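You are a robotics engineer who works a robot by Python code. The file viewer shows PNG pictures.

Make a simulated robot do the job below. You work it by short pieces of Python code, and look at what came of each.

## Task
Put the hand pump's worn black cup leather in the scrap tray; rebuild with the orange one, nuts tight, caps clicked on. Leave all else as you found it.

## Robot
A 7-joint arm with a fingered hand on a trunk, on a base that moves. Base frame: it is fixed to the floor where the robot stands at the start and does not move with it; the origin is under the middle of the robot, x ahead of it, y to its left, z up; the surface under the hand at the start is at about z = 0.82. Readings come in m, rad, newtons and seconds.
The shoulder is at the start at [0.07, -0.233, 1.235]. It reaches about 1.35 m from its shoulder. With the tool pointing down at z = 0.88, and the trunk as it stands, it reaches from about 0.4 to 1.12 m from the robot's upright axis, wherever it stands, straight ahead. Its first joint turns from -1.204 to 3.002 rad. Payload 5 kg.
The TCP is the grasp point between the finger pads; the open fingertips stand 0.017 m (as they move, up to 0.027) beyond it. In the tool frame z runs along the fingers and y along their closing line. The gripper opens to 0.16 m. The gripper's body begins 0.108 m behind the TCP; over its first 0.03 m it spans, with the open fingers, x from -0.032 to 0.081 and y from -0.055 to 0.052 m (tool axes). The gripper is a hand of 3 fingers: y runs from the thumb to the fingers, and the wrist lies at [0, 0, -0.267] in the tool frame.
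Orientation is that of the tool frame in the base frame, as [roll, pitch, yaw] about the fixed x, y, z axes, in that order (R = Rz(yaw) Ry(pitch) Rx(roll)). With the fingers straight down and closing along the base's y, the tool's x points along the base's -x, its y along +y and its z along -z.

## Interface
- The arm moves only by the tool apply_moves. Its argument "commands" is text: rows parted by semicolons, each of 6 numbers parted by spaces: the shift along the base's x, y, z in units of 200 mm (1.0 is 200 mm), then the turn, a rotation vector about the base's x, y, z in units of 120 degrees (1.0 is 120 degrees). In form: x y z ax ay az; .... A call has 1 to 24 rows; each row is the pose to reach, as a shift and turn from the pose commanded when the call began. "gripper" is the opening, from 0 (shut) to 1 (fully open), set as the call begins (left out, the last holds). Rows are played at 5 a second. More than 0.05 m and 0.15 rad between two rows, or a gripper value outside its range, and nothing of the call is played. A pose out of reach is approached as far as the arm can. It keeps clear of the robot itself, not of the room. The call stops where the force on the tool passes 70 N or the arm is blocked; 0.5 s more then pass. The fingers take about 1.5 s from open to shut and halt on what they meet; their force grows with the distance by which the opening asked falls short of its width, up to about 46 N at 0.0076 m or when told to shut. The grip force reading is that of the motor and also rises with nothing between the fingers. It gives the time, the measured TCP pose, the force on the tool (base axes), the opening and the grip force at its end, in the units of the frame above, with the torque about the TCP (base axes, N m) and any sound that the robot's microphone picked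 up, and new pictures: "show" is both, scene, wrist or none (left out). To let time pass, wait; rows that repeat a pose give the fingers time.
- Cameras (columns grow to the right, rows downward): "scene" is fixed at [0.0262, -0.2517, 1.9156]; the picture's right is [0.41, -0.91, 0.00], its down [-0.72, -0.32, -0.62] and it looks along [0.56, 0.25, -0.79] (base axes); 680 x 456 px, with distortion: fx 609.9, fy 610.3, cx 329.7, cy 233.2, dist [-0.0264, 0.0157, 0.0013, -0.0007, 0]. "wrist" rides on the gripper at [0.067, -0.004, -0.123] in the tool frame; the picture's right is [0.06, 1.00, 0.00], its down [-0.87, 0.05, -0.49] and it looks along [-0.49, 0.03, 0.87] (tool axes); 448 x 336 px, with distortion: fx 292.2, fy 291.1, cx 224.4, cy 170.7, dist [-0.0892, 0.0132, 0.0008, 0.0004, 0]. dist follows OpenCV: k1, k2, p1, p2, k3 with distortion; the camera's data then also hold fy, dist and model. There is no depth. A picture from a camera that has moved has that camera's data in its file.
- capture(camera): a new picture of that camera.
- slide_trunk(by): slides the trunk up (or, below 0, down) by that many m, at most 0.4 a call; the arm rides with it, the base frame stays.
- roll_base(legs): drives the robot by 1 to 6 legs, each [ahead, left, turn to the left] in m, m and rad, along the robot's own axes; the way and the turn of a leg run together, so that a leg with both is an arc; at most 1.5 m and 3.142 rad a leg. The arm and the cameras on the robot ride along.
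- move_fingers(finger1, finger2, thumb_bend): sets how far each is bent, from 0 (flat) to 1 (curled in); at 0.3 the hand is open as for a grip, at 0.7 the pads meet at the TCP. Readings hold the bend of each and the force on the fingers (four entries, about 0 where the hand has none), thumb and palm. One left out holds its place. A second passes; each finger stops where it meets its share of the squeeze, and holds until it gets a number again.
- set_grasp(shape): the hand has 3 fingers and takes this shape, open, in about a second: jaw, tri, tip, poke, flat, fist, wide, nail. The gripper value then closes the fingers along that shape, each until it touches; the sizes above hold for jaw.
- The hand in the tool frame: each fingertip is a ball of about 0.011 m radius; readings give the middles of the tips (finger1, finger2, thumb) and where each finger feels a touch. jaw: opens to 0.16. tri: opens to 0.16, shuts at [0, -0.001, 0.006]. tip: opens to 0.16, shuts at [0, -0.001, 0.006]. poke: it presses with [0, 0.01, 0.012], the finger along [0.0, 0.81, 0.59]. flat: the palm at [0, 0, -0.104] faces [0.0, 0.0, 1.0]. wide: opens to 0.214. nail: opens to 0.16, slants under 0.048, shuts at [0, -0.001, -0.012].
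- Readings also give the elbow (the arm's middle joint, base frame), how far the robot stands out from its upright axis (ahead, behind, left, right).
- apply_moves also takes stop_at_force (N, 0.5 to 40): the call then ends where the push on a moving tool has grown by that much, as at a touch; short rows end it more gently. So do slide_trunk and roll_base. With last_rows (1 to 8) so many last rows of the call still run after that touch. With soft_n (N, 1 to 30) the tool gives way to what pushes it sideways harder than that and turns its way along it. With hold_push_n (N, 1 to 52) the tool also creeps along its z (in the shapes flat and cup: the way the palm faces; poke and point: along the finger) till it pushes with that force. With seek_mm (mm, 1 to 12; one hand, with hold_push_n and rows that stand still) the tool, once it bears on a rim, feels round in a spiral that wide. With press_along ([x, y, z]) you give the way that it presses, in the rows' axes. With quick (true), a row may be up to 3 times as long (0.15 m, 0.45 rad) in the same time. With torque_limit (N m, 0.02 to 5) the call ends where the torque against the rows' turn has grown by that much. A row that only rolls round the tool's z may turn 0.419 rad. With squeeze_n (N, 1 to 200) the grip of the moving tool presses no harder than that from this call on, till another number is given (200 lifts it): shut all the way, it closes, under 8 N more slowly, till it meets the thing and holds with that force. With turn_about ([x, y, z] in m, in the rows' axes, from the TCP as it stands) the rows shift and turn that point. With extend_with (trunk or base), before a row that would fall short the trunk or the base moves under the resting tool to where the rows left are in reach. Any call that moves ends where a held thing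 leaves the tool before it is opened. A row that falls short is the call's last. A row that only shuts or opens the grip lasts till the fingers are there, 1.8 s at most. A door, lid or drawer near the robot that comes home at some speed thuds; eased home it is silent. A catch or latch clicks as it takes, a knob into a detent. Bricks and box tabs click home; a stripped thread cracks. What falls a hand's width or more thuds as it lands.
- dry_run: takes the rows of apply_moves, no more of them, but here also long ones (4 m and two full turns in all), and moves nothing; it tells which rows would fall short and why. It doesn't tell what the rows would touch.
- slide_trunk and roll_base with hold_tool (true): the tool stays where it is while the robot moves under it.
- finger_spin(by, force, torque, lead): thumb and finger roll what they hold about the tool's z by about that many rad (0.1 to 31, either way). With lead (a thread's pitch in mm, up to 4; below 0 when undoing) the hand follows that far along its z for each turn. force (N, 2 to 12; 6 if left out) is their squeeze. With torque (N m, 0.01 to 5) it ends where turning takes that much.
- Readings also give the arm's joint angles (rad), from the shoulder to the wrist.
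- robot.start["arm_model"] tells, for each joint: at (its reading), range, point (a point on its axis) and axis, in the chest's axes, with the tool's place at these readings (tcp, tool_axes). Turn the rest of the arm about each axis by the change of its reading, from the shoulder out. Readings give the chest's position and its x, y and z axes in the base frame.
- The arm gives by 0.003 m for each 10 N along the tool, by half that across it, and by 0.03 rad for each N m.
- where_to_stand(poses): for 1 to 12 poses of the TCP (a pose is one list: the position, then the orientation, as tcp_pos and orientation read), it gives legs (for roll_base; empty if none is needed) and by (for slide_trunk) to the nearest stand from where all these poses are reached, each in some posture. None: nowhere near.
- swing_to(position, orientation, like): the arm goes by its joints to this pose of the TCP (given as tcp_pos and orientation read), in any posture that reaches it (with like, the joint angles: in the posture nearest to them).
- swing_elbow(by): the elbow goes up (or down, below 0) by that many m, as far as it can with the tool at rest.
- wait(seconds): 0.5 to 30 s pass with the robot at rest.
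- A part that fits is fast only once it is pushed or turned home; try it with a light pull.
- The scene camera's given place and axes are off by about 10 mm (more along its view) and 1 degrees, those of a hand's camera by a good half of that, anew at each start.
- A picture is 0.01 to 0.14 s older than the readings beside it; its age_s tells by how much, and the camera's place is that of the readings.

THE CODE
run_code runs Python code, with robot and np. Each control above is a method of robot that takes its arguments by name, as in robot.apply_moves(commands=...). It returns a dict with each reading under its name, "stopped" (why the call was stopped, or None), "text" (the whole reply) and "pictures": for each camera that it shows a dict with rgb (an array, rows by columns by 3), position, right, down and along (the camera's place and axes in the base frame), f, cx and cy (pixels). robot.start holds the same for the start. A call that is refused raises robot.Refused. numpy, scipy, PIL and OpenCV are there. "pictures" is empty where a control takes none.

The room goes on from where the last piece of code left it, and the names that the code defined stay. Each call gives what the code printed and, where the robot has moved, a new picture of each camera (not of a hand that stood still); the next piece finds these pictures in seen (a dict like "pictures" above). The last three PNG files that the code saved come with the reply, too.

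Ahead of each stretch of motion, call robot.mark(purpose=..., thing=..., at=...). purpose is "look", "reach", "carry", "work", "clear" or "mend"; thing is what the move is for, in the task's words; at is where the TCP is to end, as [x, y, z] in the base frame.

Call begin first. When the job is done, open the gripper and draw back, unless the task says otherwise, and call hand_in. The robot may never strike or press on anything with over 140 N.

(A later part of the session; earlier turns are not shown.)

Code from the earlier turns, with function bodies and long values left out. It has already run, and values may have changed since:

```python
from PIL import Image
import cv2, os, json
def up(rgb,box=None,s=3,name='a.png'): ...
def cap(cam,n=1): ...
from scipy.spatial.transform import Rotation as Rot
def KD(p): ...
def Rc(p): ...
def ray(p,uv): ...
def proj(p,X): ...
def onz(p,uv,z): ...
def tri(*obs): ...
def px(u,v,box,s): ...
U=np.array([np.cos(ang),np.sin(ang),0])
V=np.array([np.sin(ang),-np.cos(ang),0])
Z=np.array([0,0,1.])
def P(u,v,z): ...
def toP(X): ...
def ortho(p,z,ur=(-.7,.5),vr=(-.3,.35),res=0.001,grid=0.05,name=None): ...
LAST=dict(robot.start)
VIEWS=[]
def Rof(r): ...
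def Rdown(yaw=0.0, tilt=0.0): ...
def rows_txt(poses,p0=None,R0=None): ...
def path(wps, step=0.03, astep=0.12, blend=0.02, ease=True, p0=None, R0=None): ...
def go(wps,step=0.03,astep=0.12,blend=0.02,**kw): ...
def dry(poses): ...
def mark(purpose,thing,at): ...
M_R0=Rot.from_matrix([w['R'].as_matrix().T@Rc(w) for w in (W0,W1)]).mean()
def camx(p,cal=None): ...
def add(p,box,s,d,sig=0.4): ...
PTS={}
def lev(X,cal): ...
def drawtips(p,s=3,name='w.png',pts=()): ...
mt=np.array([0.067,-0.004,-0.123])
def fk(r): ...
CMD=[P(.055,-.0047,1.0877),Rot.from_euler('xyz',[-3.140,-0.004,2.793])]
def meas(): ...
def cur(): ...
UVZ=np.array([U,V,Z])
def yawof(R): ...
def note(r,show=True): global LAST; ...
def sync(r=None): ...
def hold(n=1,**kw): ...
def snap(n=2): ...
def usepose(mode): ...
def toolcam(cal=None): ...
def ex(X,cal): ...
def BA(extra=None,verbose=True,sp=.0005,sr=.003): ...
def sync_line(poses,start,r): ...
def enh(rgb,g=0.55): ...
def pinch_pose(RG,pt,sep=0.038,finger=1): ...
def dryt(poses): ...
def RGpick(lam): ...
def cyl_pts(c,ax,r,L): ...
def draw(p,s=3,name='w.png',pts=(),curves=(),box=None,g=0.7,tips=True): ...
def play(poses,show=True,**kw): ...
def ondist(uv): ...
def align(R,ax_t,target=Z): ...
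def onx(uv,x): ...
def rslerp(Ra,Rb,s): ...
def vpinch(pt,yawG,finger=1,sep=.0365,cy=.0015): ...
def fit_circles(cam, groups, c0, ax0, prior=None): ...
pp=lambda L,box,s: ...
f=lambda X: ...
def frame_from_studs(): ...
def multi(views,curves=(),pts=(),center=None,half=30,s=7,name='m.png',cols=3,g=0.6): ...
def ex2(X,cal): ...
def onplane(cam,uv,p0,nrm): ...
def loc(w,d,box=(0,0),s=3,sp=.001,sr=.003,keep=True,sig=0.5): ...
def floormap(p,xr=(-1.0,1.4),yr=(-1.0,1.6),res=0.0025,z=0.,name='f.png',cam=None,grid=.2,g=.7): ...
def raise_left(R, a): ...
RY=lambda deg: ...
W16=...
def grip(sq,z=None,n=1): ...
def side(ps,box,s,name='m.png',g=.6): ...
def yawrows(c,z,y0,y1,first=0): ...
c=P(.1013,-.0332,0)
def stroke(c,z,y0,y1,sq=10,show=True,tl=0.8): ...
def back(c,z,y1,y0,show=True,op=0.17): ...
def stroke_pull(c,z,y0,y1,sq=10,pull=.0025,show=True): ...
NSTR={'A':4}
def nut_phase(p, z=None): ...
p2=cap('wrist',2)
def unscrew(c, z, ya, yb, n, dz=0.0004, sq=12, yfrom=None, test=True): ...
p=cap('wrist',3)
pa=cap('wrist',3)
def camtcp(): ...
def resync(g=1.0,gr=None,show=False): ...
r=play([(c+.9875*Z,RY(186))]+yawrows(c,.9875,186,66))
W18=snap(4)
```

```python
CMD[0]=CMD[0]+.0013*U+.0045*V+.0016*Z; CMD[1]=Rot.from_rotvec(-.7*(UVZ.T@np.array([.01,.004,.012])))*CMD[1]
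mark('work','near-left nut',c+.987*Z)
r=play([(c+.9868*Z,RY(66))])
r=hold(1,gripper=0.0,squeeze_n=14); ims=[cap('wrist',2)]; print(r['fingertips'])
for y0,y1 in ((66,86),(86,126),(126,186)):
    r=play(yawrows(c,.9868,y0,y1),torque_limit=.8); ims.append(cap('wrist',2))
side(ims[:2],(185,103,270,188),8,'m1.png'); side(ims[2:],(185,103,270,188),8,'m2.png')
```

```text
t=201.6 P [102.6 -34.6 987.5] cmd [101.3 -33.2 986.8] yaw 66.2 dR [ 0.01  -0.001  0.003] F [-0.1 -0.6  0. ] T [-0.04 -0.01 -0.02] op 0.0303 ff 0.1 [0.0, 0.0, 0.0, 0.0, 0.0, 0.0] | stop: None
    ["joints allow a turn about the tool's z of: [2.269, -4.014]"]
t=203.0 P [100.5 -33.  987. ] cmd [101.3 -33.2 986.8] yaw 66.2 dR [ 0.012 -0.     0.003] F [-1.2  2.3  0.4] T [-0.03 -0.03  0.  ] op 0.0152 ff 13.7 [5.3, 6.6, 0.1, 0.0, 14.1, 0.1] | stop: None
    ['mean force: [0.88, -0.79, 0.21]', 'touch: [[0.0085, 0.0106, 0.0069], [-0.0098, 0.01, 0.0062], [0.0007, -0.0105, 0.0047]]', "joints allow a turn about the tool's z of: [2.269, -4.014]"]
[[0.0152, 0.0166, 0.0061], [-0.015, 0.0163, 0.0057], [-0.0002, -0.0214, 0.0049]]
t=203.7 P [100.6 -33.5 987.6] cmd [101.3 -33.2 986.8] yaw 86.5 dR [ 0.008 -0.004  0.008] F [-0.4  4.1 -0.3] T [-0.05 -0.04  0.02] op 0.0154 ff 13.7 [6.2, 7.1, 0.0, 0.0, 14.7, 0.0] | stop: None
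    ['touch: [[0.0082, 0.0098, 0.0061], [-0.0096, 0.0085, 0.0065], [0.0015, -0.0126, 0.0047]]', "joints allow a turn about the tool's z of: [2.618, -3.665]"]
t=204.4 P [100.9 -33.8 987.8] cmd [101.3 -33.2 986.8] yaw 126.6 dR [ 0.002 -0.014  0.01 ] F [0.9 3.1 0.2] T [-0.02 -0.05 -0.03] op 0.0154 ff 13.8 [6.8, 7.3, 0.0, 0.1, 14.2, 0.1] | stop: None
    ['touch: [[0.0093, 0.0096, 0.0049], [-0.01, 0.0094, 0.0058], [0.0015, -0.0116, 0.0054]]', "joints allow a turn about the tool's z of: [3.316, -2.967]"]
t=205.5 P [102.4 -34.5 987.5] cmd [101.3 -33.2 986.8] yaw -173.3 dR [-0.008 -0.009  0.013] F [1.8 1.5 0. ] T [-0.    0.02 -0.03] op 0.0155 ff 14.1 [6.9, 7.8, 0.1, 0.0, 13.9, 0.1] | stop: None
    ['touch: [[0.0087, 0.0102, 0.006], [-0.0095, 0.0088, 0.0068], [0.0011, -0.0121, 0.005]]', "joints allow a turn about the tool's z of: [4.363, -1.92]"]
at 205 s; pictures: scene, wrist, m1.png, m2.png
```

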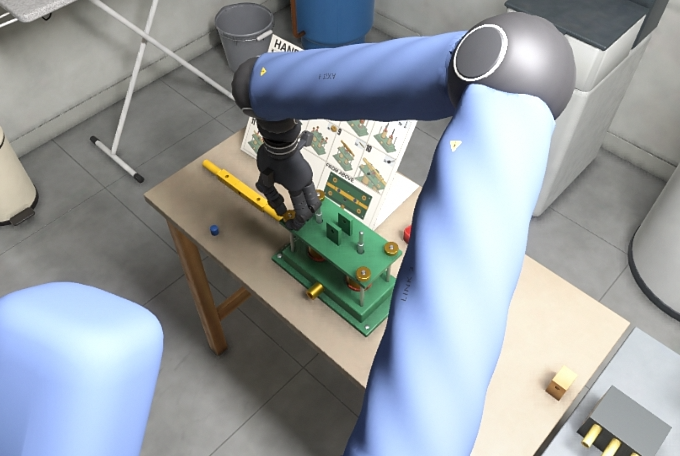

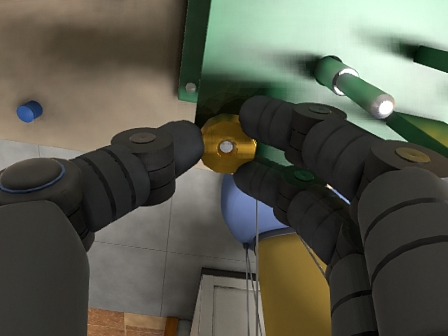

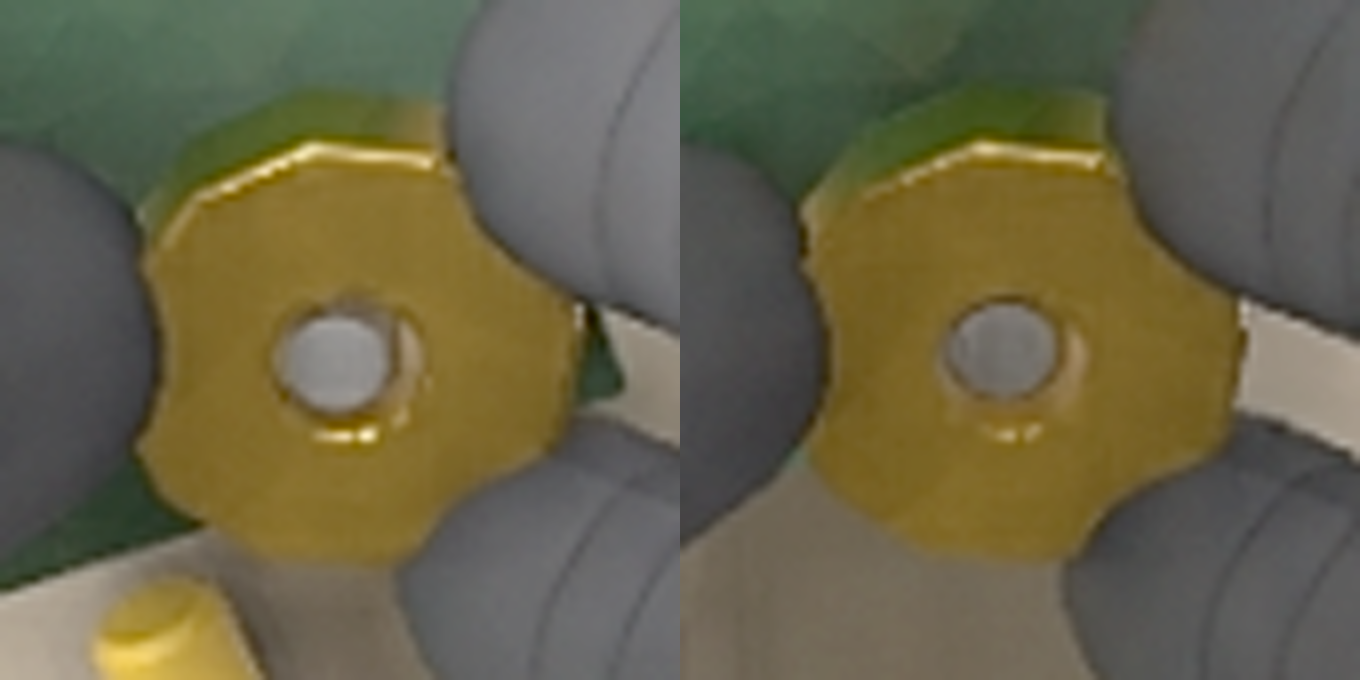

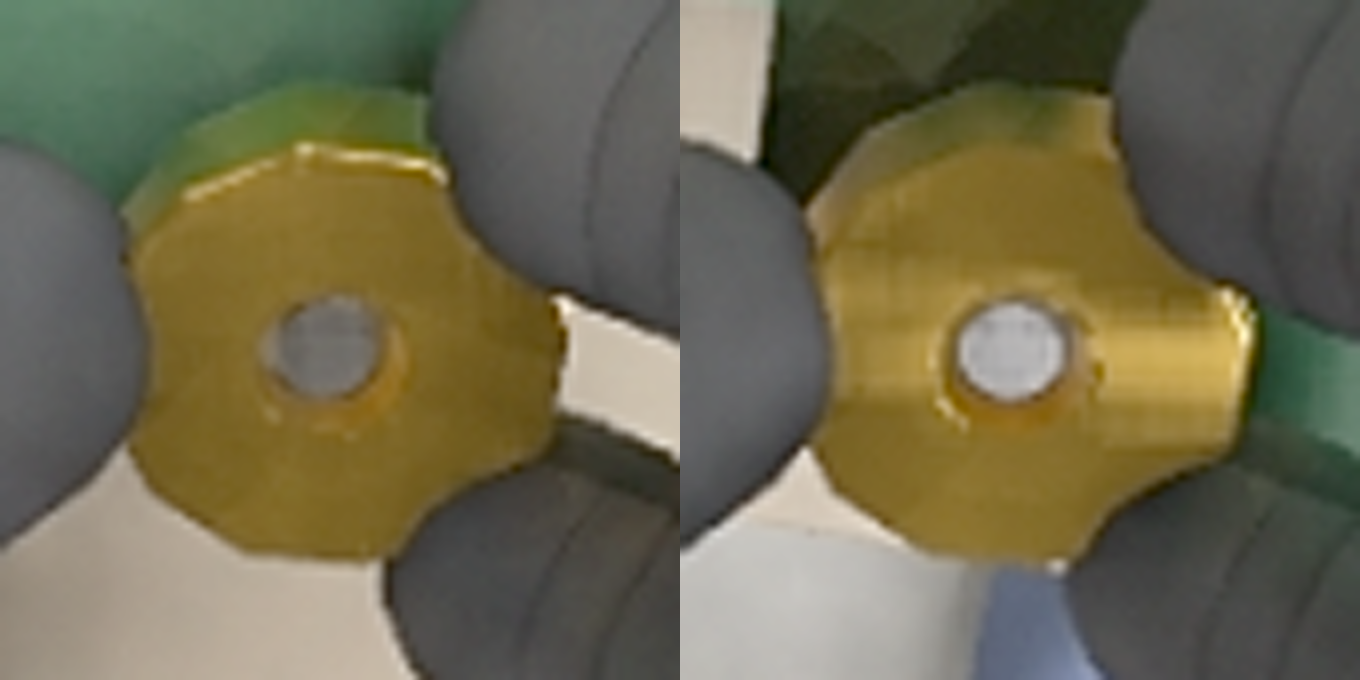

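```python
r=play([(c+z*Z,RY(186)) for z in (.9885,.990,.9915,.993,.993)],stop_at_force=5); print(r['fingertips'])
p=cap('wrist',2); side([ims[-1],p],(185,103,270,188),8,'m1.png')
```

```text
t=206.6 P [101.6 -34.  992.8] cmd [101.3 -33.2 993. ] yaw -173.5 dR [-0.009 -0.008  0.009] F [ 2.2 -0.4 -1.7] T [-0.01 -0.01  0.01] op 0.0155 ff 13.7 [6.8, 8.1, 0.1, 0.1, 13.9, 0.1] | stop: None
    ['touch: [[0.0089, 0.0104, 0.0057], [-0.0098, 0.0094, 0.0057], [0.0004, -0.0118, 0.005]]', "joints allow a turn about the tool's z of: [4.363, -2.094]"]
[[0.0152, 0.0159, 0.0056], [-0.015, 0.015, 0.0061], [-0.0002, -0.0214, 0.0049]]
at 207 s; pictures: scene, wrist, m1.png
```

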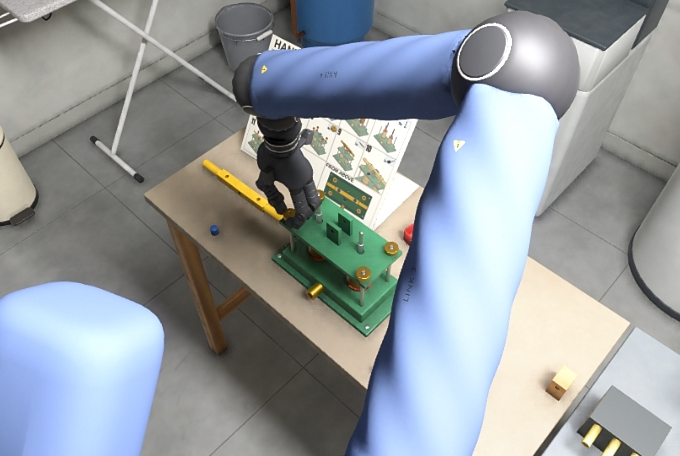

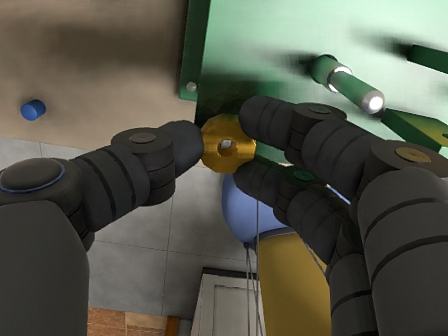

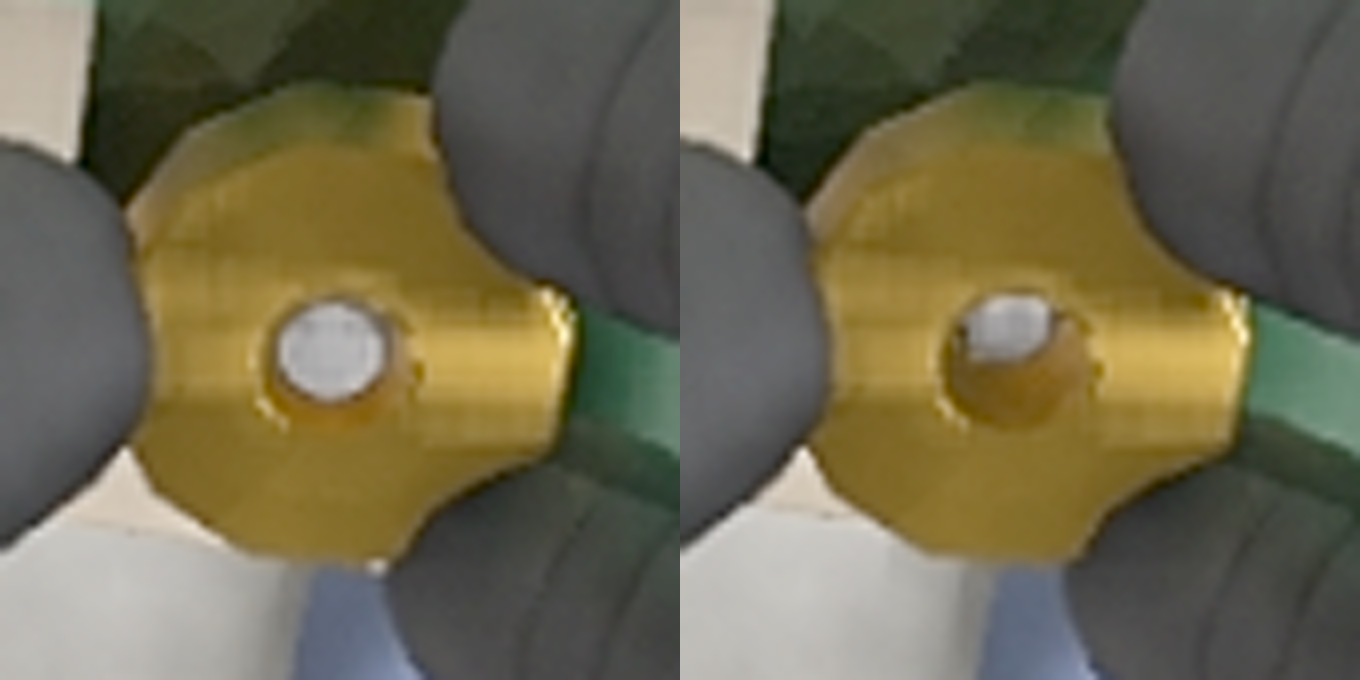

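```python
cw=camx(W16)
lh=[toP(onz(cw,px(*uv,(0,0),3),.840))*1000 for uv in ((692,667),(771,824),(647,631),(700,618),(764,857),(806,851))]; print(np.round(lh,1))
NPARK={k:P(u,.0255,0) for k,u in zip('ABCD',(.402,.359,.316,.273))}
mark('carry','near-left nut',NPARK['A']+.853*Z)
r=go([(c+1.008*Z,None)],step=.006,stop_at_force=6)
ps=path([(c+1.045*Z+.01*U,RY(180)),(P(.30,.01,1.0),RY(105)),(NPARK['A']+.90*Z,RY(90)),(NPARK['A']+.875*Z,RY(90))],step=.035,astep=.14,blend=.015)
t=dryt(ps); print(len(ps),t)
if t.startswith('every') and not r['stopped']:
    r=play(ps)
    W19=snap(3); W19['tcp'],W19['R']=W19['cmd']; draw(W19,g=.8,pts=[NPARK[k]+.84*Z for k in 'ABCD'])
```

```text
[[284.   27.5 840. ]
 [395.4  24.9 840. ]
 [258.6  38.8 840. ]
 [259.7  15.2 840. ]
 [419.1  35.8 840. ]
 [422.   14.  840. ]]
t=208.1 P [ 101.   -34.3 1008.1] cmd [ 101.3  -33.2 1008. ] yaw -173.5 dR [-0.009 -0.008  0.009] F [ 0.4  0.1 -0.1] T [ 0.01 -0.01 -0.01] op 0.0155 ff 13.6 [7.3, 8.7, 0.0, 0.0, 13.1, 0.0] | stop: None
    ['touch: [[0.0091, 0.0098, 0.0061], [-0.0103, 0.0095, 0.006], [0.001, -0.0123, 0.0053]]', "joints allow a turn about the tool's z of: [4.363, -2.094]"]
17 would fall short: row 14, 15, 16, 17 (row 14: joint 2, 5 at its end (1 is at the shoulder); short by 0.034 m and 0.07 rad; no clear posture reaches the last pose from here; it does with the base 0.1 m ahead and 0.0 to the left; it does with the tool turned by [0.244, -0.087, 0.0] rad about the base axes; with extend_with the robot looks for a place from which the rows are in reach)
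at 208 s; pictures: scene, wrist
```

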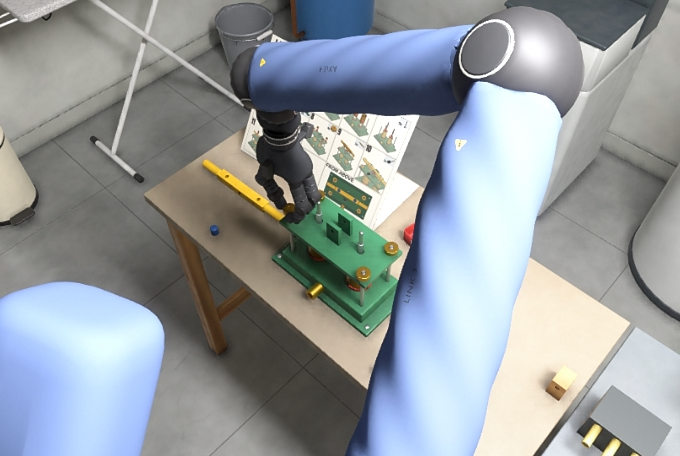

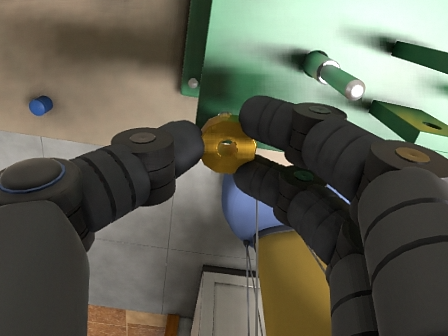

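```python
for u in (.36,.345,.33,.315):
    X=P(u,.0262,0)
    ps=path([(c+1.045*Z+.01*U,RY(180)),(P(.27,.01,1.0),RY(105)),(X+.90*Z,RY(90)),(X+.85*Z,RY(90))],step=.035,astep=.14,blend=.015)
    print(u,dryt(ps)[:120])
```

```text
0.36 would fall short: row 16, 17, 18 (row 16: joint 2, 5 at its end (1 is at the shoulder); short by 0.033 m and 0.035 rad; 
0.345 every row is in reach
0.33 every row is in reach
0.315 every row is in reach
at 208 s; pictures: scene, wrist
```

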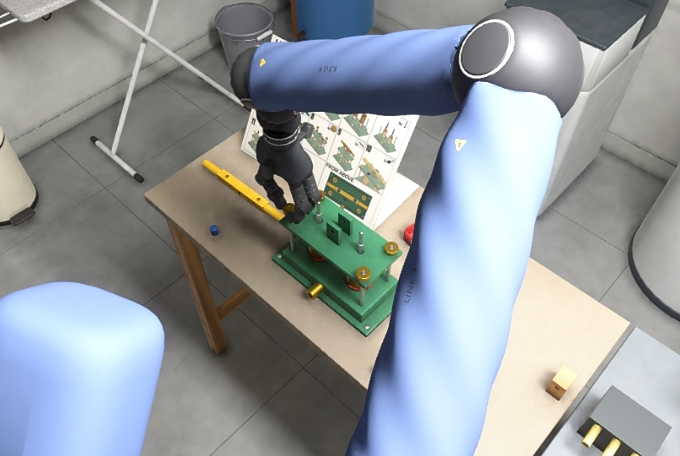

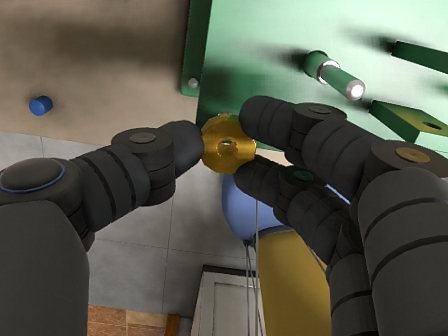

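```python
print(toP(CMD[0])*1000,yawof(CMD[1]))
s=cap('scene',3); up(s['rgb'],None,2,'s.png')
w=snap(); up(enh(w['rgb'],.7),None,2.5,'w.png')
print(LAST['text'])
```

```text
[ 101.3  -33.2 1008. ] -174.0
   cam-tcp [ 102.1  -32.9 1009.7]
t: 208.1
tcp_pos: [0.7047, 0.1412, 1.0081]
orientation: [3.133, -0.008, -0.234]
force: [0.2, 0.3, -0.1]
ft_torque: [-0.01, 0.01, -0.01]
opening: 0.0155
finger_force: 13.6
shape: tip
bend: [0.68, 0.68, 0.65]
finger forces: [7.3, 8.7, 0.0, 0.0, 13.1, 0.0]
fingertips: [[0.0152, 0.0159, 0.0056], [-0.015, 0.015, 0.0061], [-0.0002, -0.0214, 0.0049]]
touch: [[0.0091, 0.0098, 0.0061], [-0.0103, 0.0095, 0.006], [0.001, -0.0123, 0.0053]]
joint angles: [2.229, 0.024, -2.149, 1.742, -0.93, 0.552, -1.204]
elbow: [0.528, -0.218, 1.5585]
joints allow a turn about the tool's z of: [4.363, -2.094]
trunk travel left (down, up): [-0.62, 0.32]
robot x, y, heading: [0.0018, 0.0016, -0.001]
stands out: [0.795, 0.28, 0.28, 0.32]
chest position: [0.0054, -0.0023, 1.2288]
chest axes: [[1.0, 0.0, -0.0046], [0.0, 1.0, 0.0013], [0.0046, -0.0013, 1.0]]
at 208 s; pictures: s.png, w.png
```

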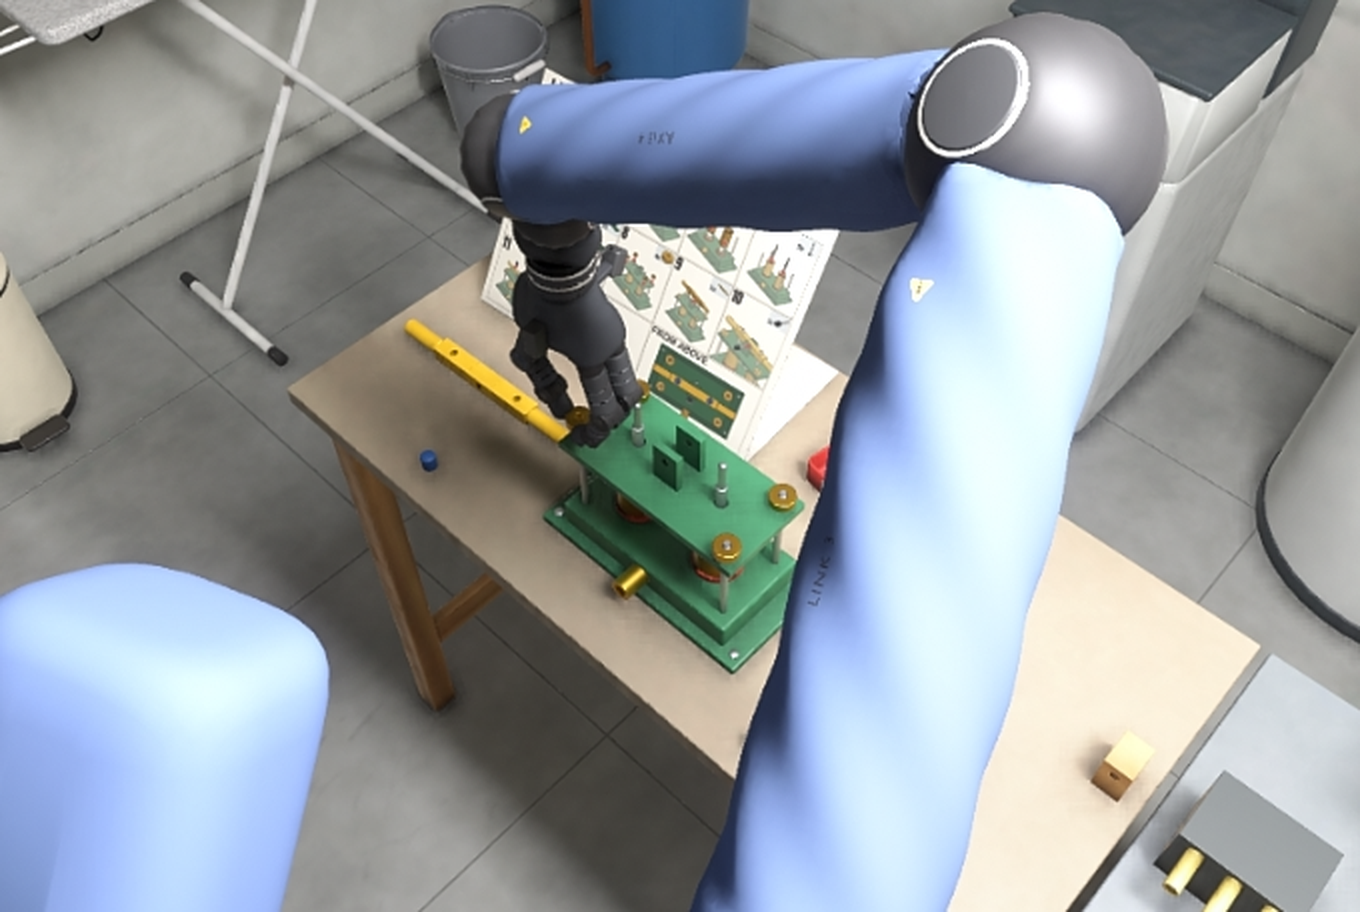

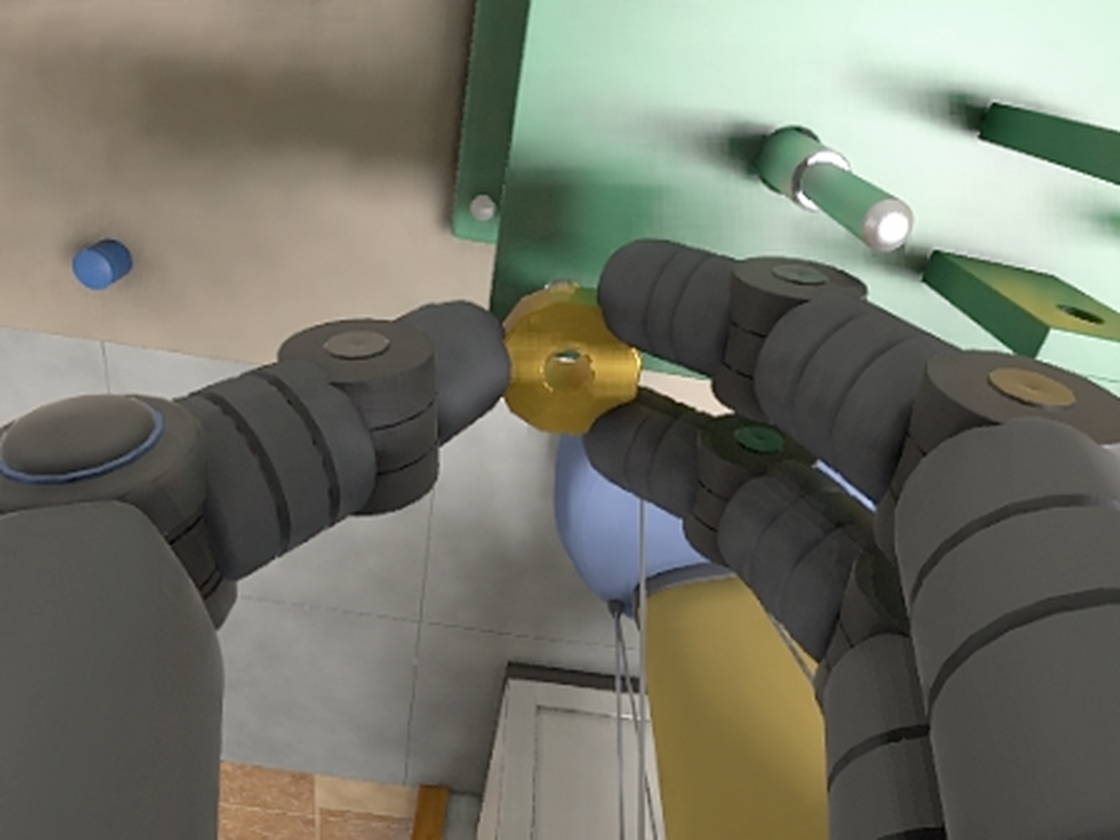

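```python
def pose6(p,R): return [float(x) for x in list(p)+list(R.as_euler('xyz'))]
c=P(.1013,-.0332,0)
for u in (.345,.36,.38,.405):
    X=P(u,.0262,0)
    for y in (90,):
        t=robot.dry_run(commands=rows_txt([(c+1.045*Z+.01*U,RY(180)),(P(.27,.01,1.0),RY(105)),(X+.90*Z,RY(y)),(X+.853*Z,RY(y))]))['text']
        print(u,y,t[:500].replace('\n',' | '))
up(s['rgb'],(330,225,420,300),10,'a.png')
```

```text
0.345 90 every row is in reach | fingertips at the last pose, as now bent (base frame): [[0.824, 0.341, 0.847], [0.835, 0.369, 0.847], [0.864, 0.343, 0.848]]
0.36 90 would fall short: row 3, 4 (row 3: joint 2, 5 at its end (1 is at the shoulder); short by 0.02 m and 0.035 rad; no clear posture reaches the last pose from here; it does with the base 0.1 m ahead and 0.0 to the left; it does with the tool turned by [-0.087, -0.244, 0.0] rad about the base axes; with extend_with the robot looks for a place from which the rows are in reach) | fingertips at the last pose, as now bent (base frame): [[0.829, 0.356, 0.847], [0.84, 0.384, 0.847], [0.869, 0.357, 0.848]]
0.38 90 would fall short: row 3, 4 (row 3: joint 2, 5 at its end (1 is at the shoulder); short by 0.046 m and 0.087 rad; no clear posture reaches the last pose from here; it does with the base 0.1 m ahead and 0.0 to the left; it does with the tool turned by [0.244, 0.105, 0.0] rad about the base axes; with extend_with the robot looks for a place from which the rows are in reach) | fingertips at the last pose, as now bent (base frame): [[0.836, 0.374, 0.847], [0.847, 0.402, 0.847], [0.876, 0.376, 0.848]]
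0.405 90 would fall short: row 3, 4 (row 3: joint 2, 5 at its end (1 is at the shoulder); short by 0.073 m and 0.122 rad; no clear posture reaches the last pose from here; it does with the base 0.071 m ahead and 0.071 to the left; it does with the tool turned by [0.244, -0.087, 0.0] rad about the base axes; with extend_with the robot looks for a place from which the rows are in reach) | fingertips at the last pose, as now bent (base frame): [[0.844, 0.398, 0.847], [0.855, 0.426, 0.847], [0.884, 0.4, 0.848]
at 208 s; pictures: scene, wrist, a.png
```

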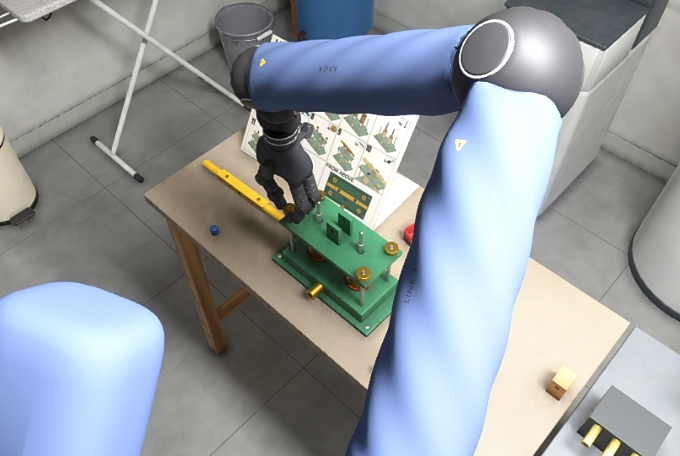

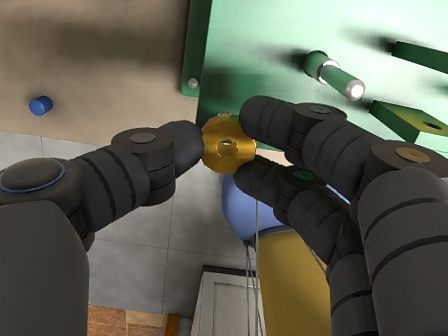

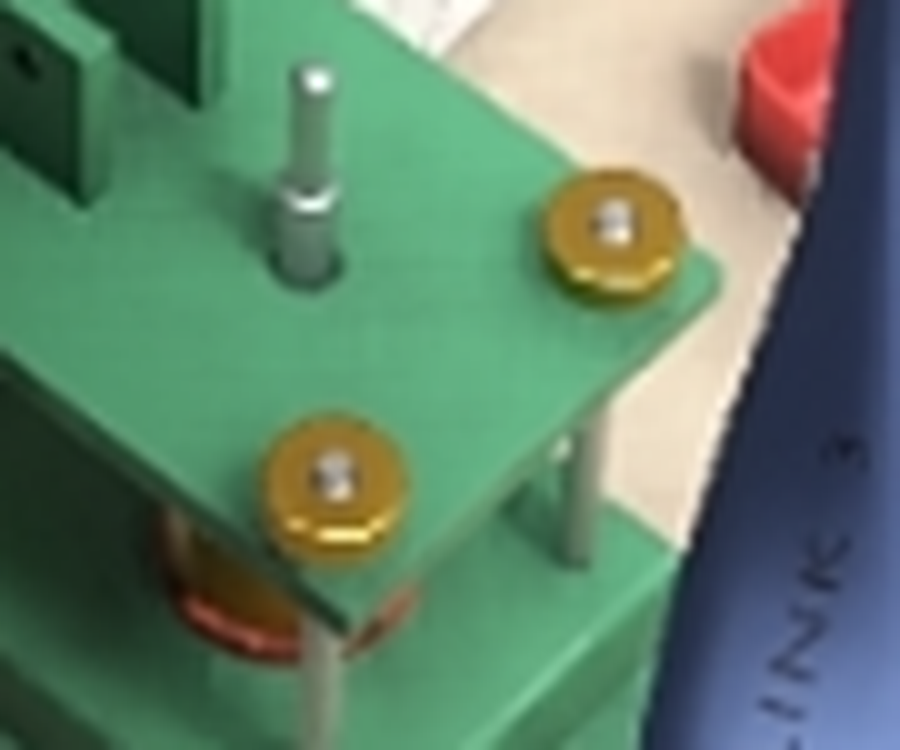

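```python
NPARK={'A':P(.340,.0262,0),'B':P(.305,.0262,0),'C':P(.270,.0262,0)}
X=NPARK['A']
wp=[(c+1.04*Z+.012*U,RY(180)),(P(.27,.012,.99),RY(105)),(X+.90*Z,RY(90)),(X+.868*Z,RY(90))]
ps=path(wp,step=.035,astep=.14)
print(len(ps),dryt(ps[:24]))
mark('carry','nut',X+.853*Z)
r=play(ps)
w=snap()
box=[P(u,v,.840) for u,v in((.259,.015),(.42,.015),(.42,.0375),(.259,.0375),(.259,.015))]
draw(w,2.5,'w.png',[X+.84*Z],[box])
```

```text
16 every row is in reach
t=211.8 P [340.5  25.3 867.9] cmd [340.   26.2 868. ] yaw 90.2 dR [ 0.01  -0.007  0.004] F [ 0.2  0.7 -1. ] T [-0.01 -0.01  0.01] op 0.0149 ff 14.1 [6.3, 9.1, 0.0, 0.0, 12.3, 0.0] | stop: None
    ['touch: [[0.009, 0.0111, 0.0062], [-0.0103, 0.0101, 0.0069], [-0.0004, -0.011, 0.0056]]', "joints allow a turn about the tool's z of: [3.142, -2.967]"]
   cam-tcp [342.6  25.4 868.5]
at 212 s; pictures: scene, wrist, w.png
```

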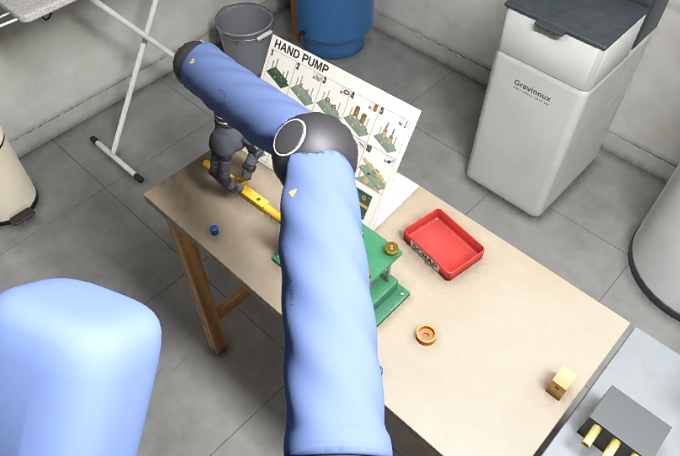

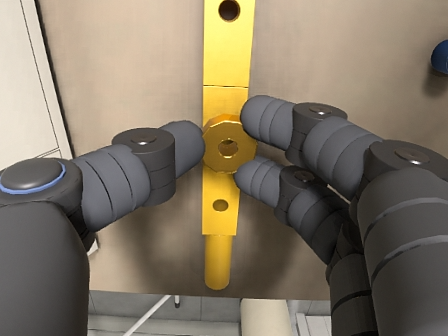

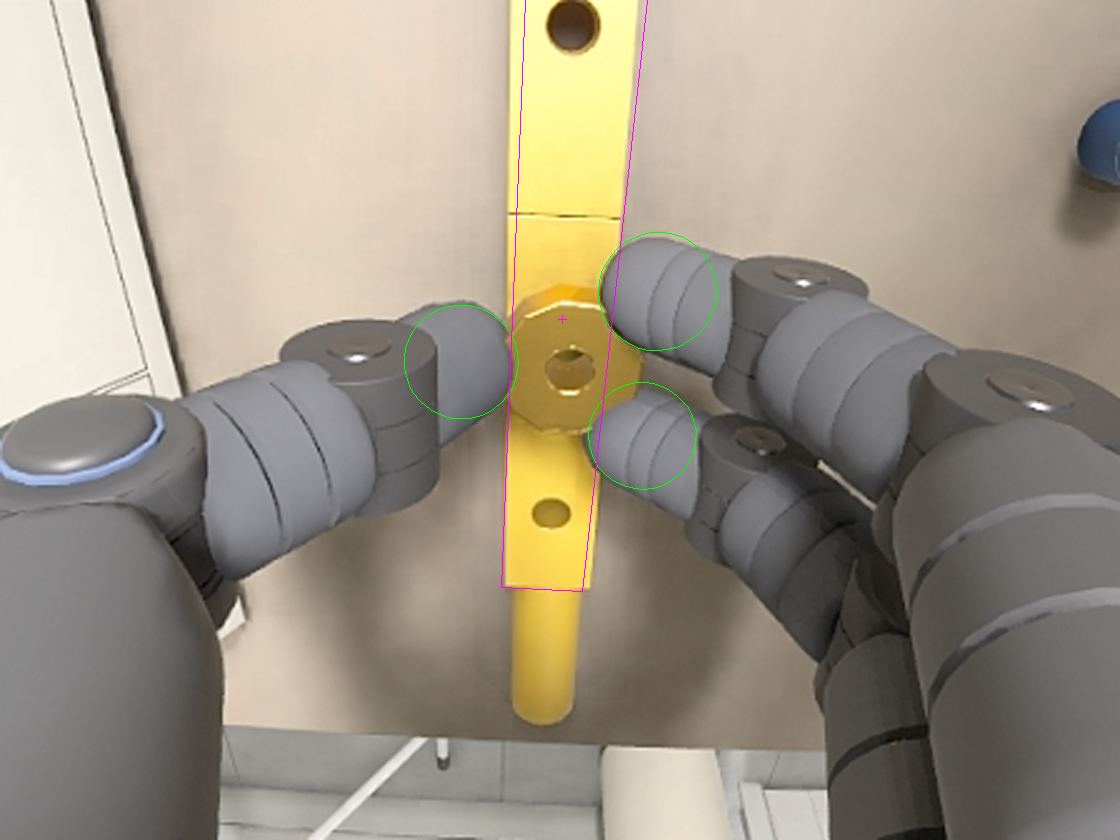

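```python
ps=[(X+z*Z,RY(90)) for z in (.863,.859,.8565,.855,.8535,.852,.8505)]
r=play(ps,stop_at_force=2.0)
w=snap(); draw(w,4,'w.png',[X+.84*Z],[box],(140,70,320,220))
```

```text
t=213.2 P [341.9  25.2 857.7] cmd [340.   26.2 857.7] yaw 90.4 dR [ 0.011 -0.006  0.007] F [-0.6  0.2 -0.3] T [-0.05  0.03  0.02] op 0.0148 ff 14.0 [6.7, 9.2, 0.0, 0.0, 12.5, 0.0] | stop: stopped in row 5: the force on the tool changed by as much as was asked; the commanded pose now lies on the row's line, as far along as the tool got
    ['touch: [[0.0089, 0.0115, 0.0059], [-0.0094, 0.0098, 0.0054], [-0.0005, -0.011, 0.0046]]', "joints allow a turn about the tool's z of: [3.142, -2.967]", "stopped in row 5: the force on the tool changed by as much as was asked; the commanded pose now lies on the row's line, as far along as the tool got"]
   cam-tcp [342.7  25.2 858.8]
at 213 s; pictures: scene, wrist, w.png
```

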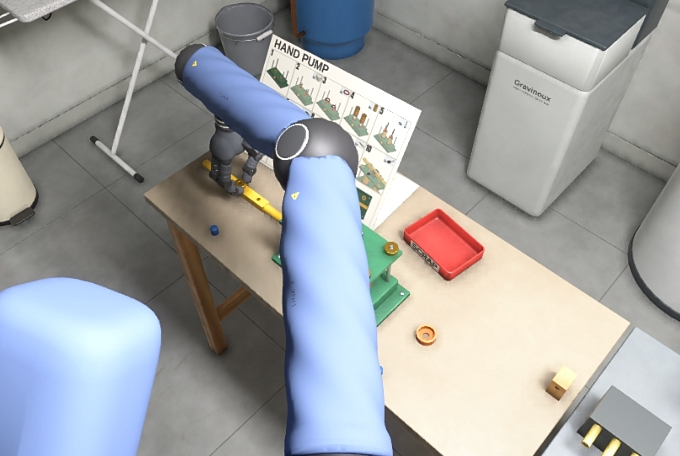

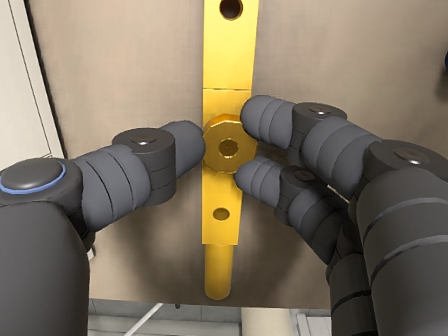

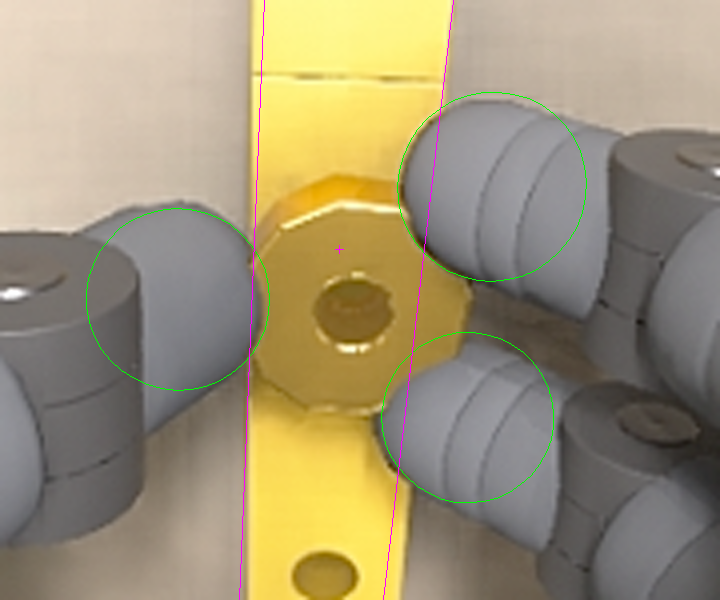

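```python
cand=[]
for i,v in enumerate(VIEWS):
    cx=camx(v)
    for k in 'ABCD':
        Xn=PTS[k]-.01*Z
        d=Xn-cx['position']; L=np.linalg.norm(d)
        if d@cx['along']<=0: continue
        uv=proj(cx,Xn)
        if 25<uv[0]<423 and 25<uv[1]<311 and np.degrees(np.arccos((d/L)@cx['along']))<48:
            el=np.degrees(np.arcsin(-d[2]/L)); cand.append((round(el,1),round(L,3),i,k))
cand.sort(); print(cand[:30]); print(len(VIEWS))
```

```text
[(np.float64(40.0), np.float64(0.243), 14, 'B'), (np.float64(42.4), np.float64(0.284), 17, 'A'), (np.float64(42.6), np.float64(0.283), 17, 'B'), (np.float64(43.6), np.float64(0.295), 11, 'B'), (np.float64(43.9), np.float64(0.256), 13, 'B'), (np.float64(44.6), np.float64(0.29), 11, 'A'), (np.float64(46.5), np.float64(0.215), 14, 'D'), (np.float64(46.9), np.float64(0.263), 5, 'D'), (np.float64(47.7), np.float64(0.272), 10, 'B'), (np.float64(47.8), np.float64(0.175), 19, 'B'), (np.float64(48.0), np.float64(0.21), 14, 'A'), (np.float64(49.5), np.float64(0.18), 20, 'B'), (np.float64(50.0), np.float64(0.232), 13, 'D'), (np.float64(52.0), np.float64(0.225), 13, 'A'), (np.float64(52.0), np.float64(0.302), 1, 'D'), (np.float64(54.1), np.float64(0.199), 18, 'B'), (np.float64(57.4), np.float64(0.212), 3, 'B'), (np.float64(57.5), np.float64(0.213), 4, 'B'), (np.float64(57.6), np.float64(0.365), 0, 'D'), (np.float64(57.7), np.float64(0.282), 1, 'C'), (np.float64(58.3), np.float64(0.362), 0, 'B'), (np.float64(58.5), np.float64(0.222), 2, 'B'), (np.float64(59.1), np.float64(0.224), 5, 'B'), (np.float64(61.7), np.float64(0.177), 14, 'C'), (np.float64(62.6), np.float64(0.268), 1, 'B'), (np.float64(62.9), np.float64(0.226), 10, 'D'), (np.float64(64.3), np.float64(0.197), 13, 'C'), (np.float64(64.5), np.float64(0.143), 19, 'A'), (np.float64(65.8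), np.float64(0.15), 20, 'A'), (np.float64(66.5), np.float64(0.336), 0, 'C')]
24
at 213 s; pictures: none, as the robot has not moved
```

```python
tiles=[]
def circ(cn,r,z): return np.array([cn*[1,1,0]+z*Z+r*(U*np.cos(a)+V*np.sin(a)) for a in np.linspace(0,2*np.pi,40)])
for (i,k) in [(14,'B'),(19,'B'),(20,'B'),(14,'D'),(14,'A'),(19,'A')]:
    v=VIEWS[i]; uv=proj(camx(v),PTS[k]-.01*Z); h=36
    x0=int(min(max(uv[0]-h,0),448-2*h)); y0=int(min(max(uv[1]-h,0),336-2*h))
    draw(v,6,'_t.png',[PTS[k]*[1,1,0]+.966*Z],[],(x0,y0,x0+2*h,y0+2*h),.7,tips=False); tiles.append(np.array(Image.open('_t.png')))
os.remove('_t.png')
Image.fromarray(np.vstack([np.hstack(tiles[:3]),np.hstack(tiles[3:])])).save('m.png')
```

```text
at 213 s; pictures: m.png
```

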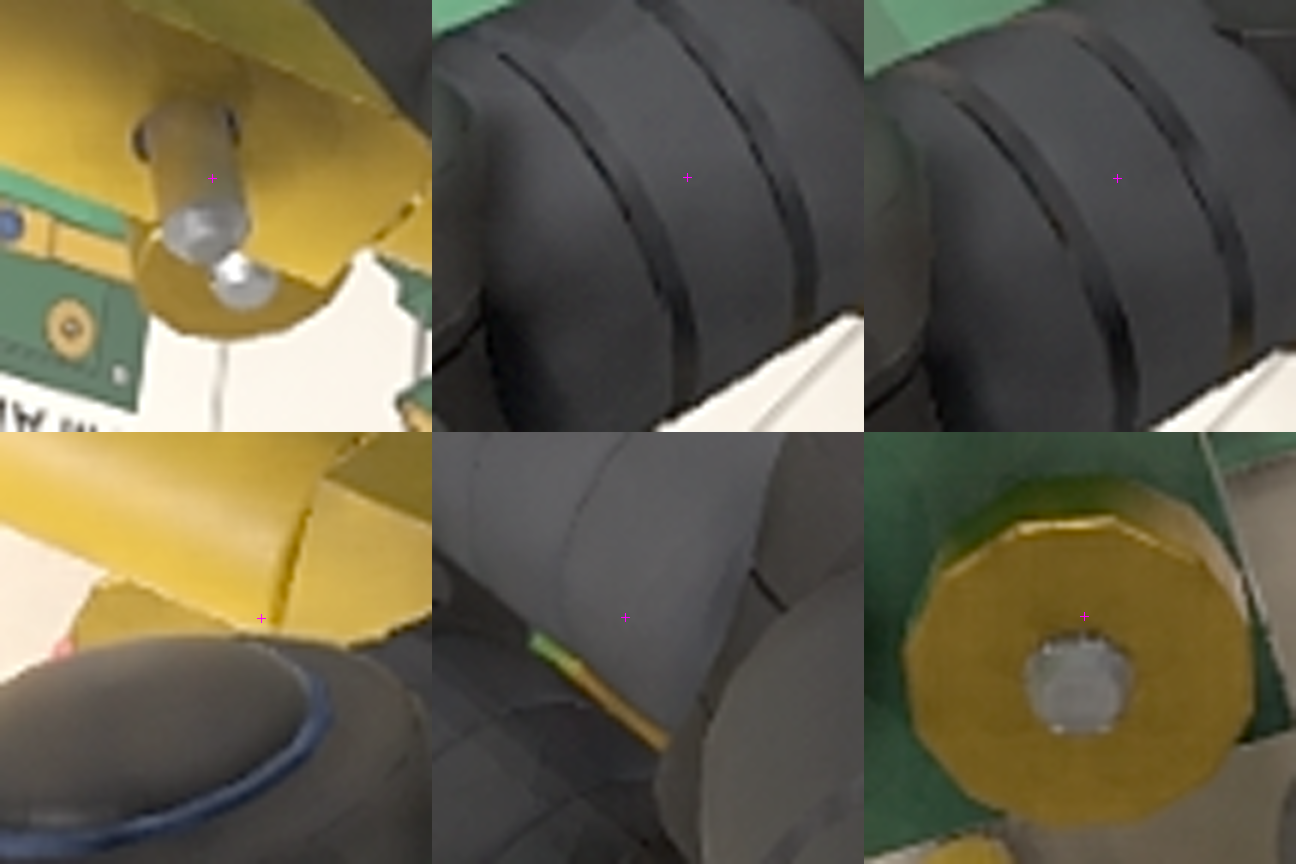

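```python
w0=w
mark('clear','nut',X+.858*Z)
r=hold(2,gripper=0.2)
w=snap(); draw(w,4,'w.png',[X+.84*Z],[circ(X,.014,.85),circ(X,.014,.84)],(140,70,320,220))
```

```text
t=215.3 P [340.3  25.4 857.3] cmd [340.   26.2 857.7] yaw 90.4 dR [ 0.009 -0.006  0.007] F [-0.4 -0.1 -0.3] T [-0.01 -0.02 -0.02] op 0.0321 ff 0.1 [0.0, 0.1, 0.0, 0.0, 0.0, 0.0] | stop: None
    ['mean force: [0.19, 0.02, -0.14]', "joints allow a turn about the tool's z of: [3.142, -3.142]"]
   cam-tcp [339.7  26.9 858.4]
at 215 s; pictures: scene, wrist, w.png
```

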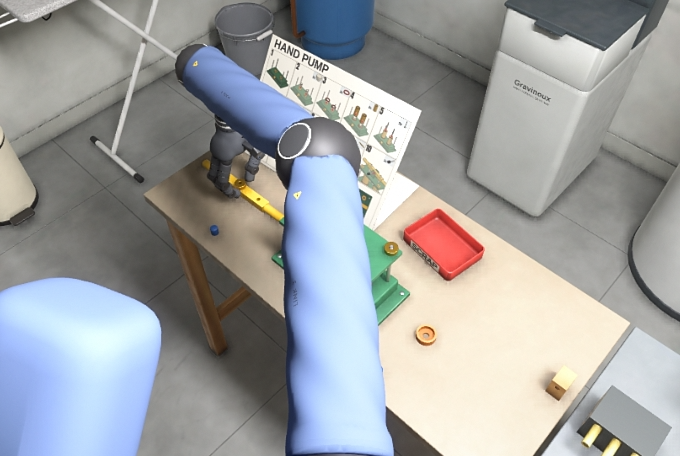

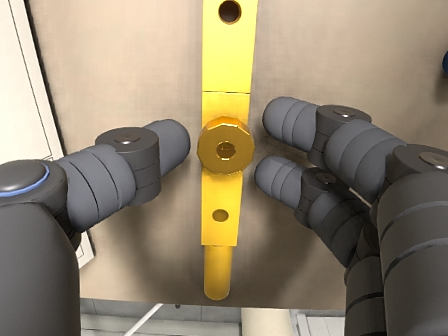

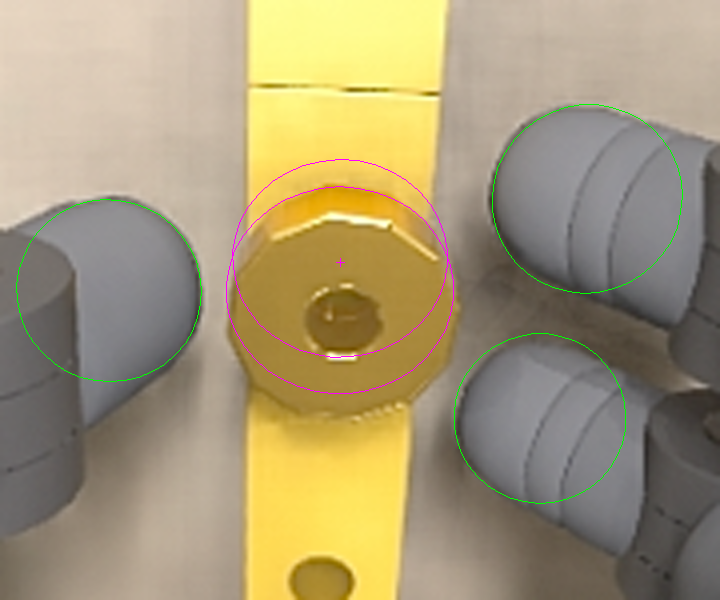

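```python
wA=w
cB=PTS['B']*[1,1,0]
wp=[(X+.90*Z,RY(90)),(P(.27,.03,1.01),RY(50)),(cB+1.06*Z+.035*U,RY(-10)),(cB+1.045*Z,RY(-20)),(cB+1.012*Z,RY(-20))]
ps=path(wp,step=.035,astep=.14,blend=.015)
print(len(ps),dryt(ps[:24]))
mark('reach','nut',cB+.985*Z)
r=play(ps,gripper=0.2)
w=snap(); w['tcp'],w['R']=w['cmd']
draw(w,3,'w.png',[PTS[k] for k in ('A','B','C','D')],[circ(cB,.014,.981)])
s=cap('scene',3); draw(s,10,'s.png',[X+.85*Z,X+.854*Z],[circ(X,.014,.854)],(215,160,275,210))
```

```text
18 every row is in reach
t=220.0 P [ 101.7   44.  1010.2] cmd [ 101.5   47.  1012. ] yaw -19.5 dR [0.009 0.01  0.009] F [-0.1  1.1 -0.8] T [-0.01 -0.01  0.  ] op 0.0321 ff 0.0 [0.1, 0.0, 0.0, 0.0, 0.0, 0.1] | stop: None
    ["joints allow a turn about the tool's z of: [0.873, -5.411]"]
   cam-tcp [ 102.3   44.9 1012.5]
at 220 s; pictures: scene, wrist, w.png, s.png
```

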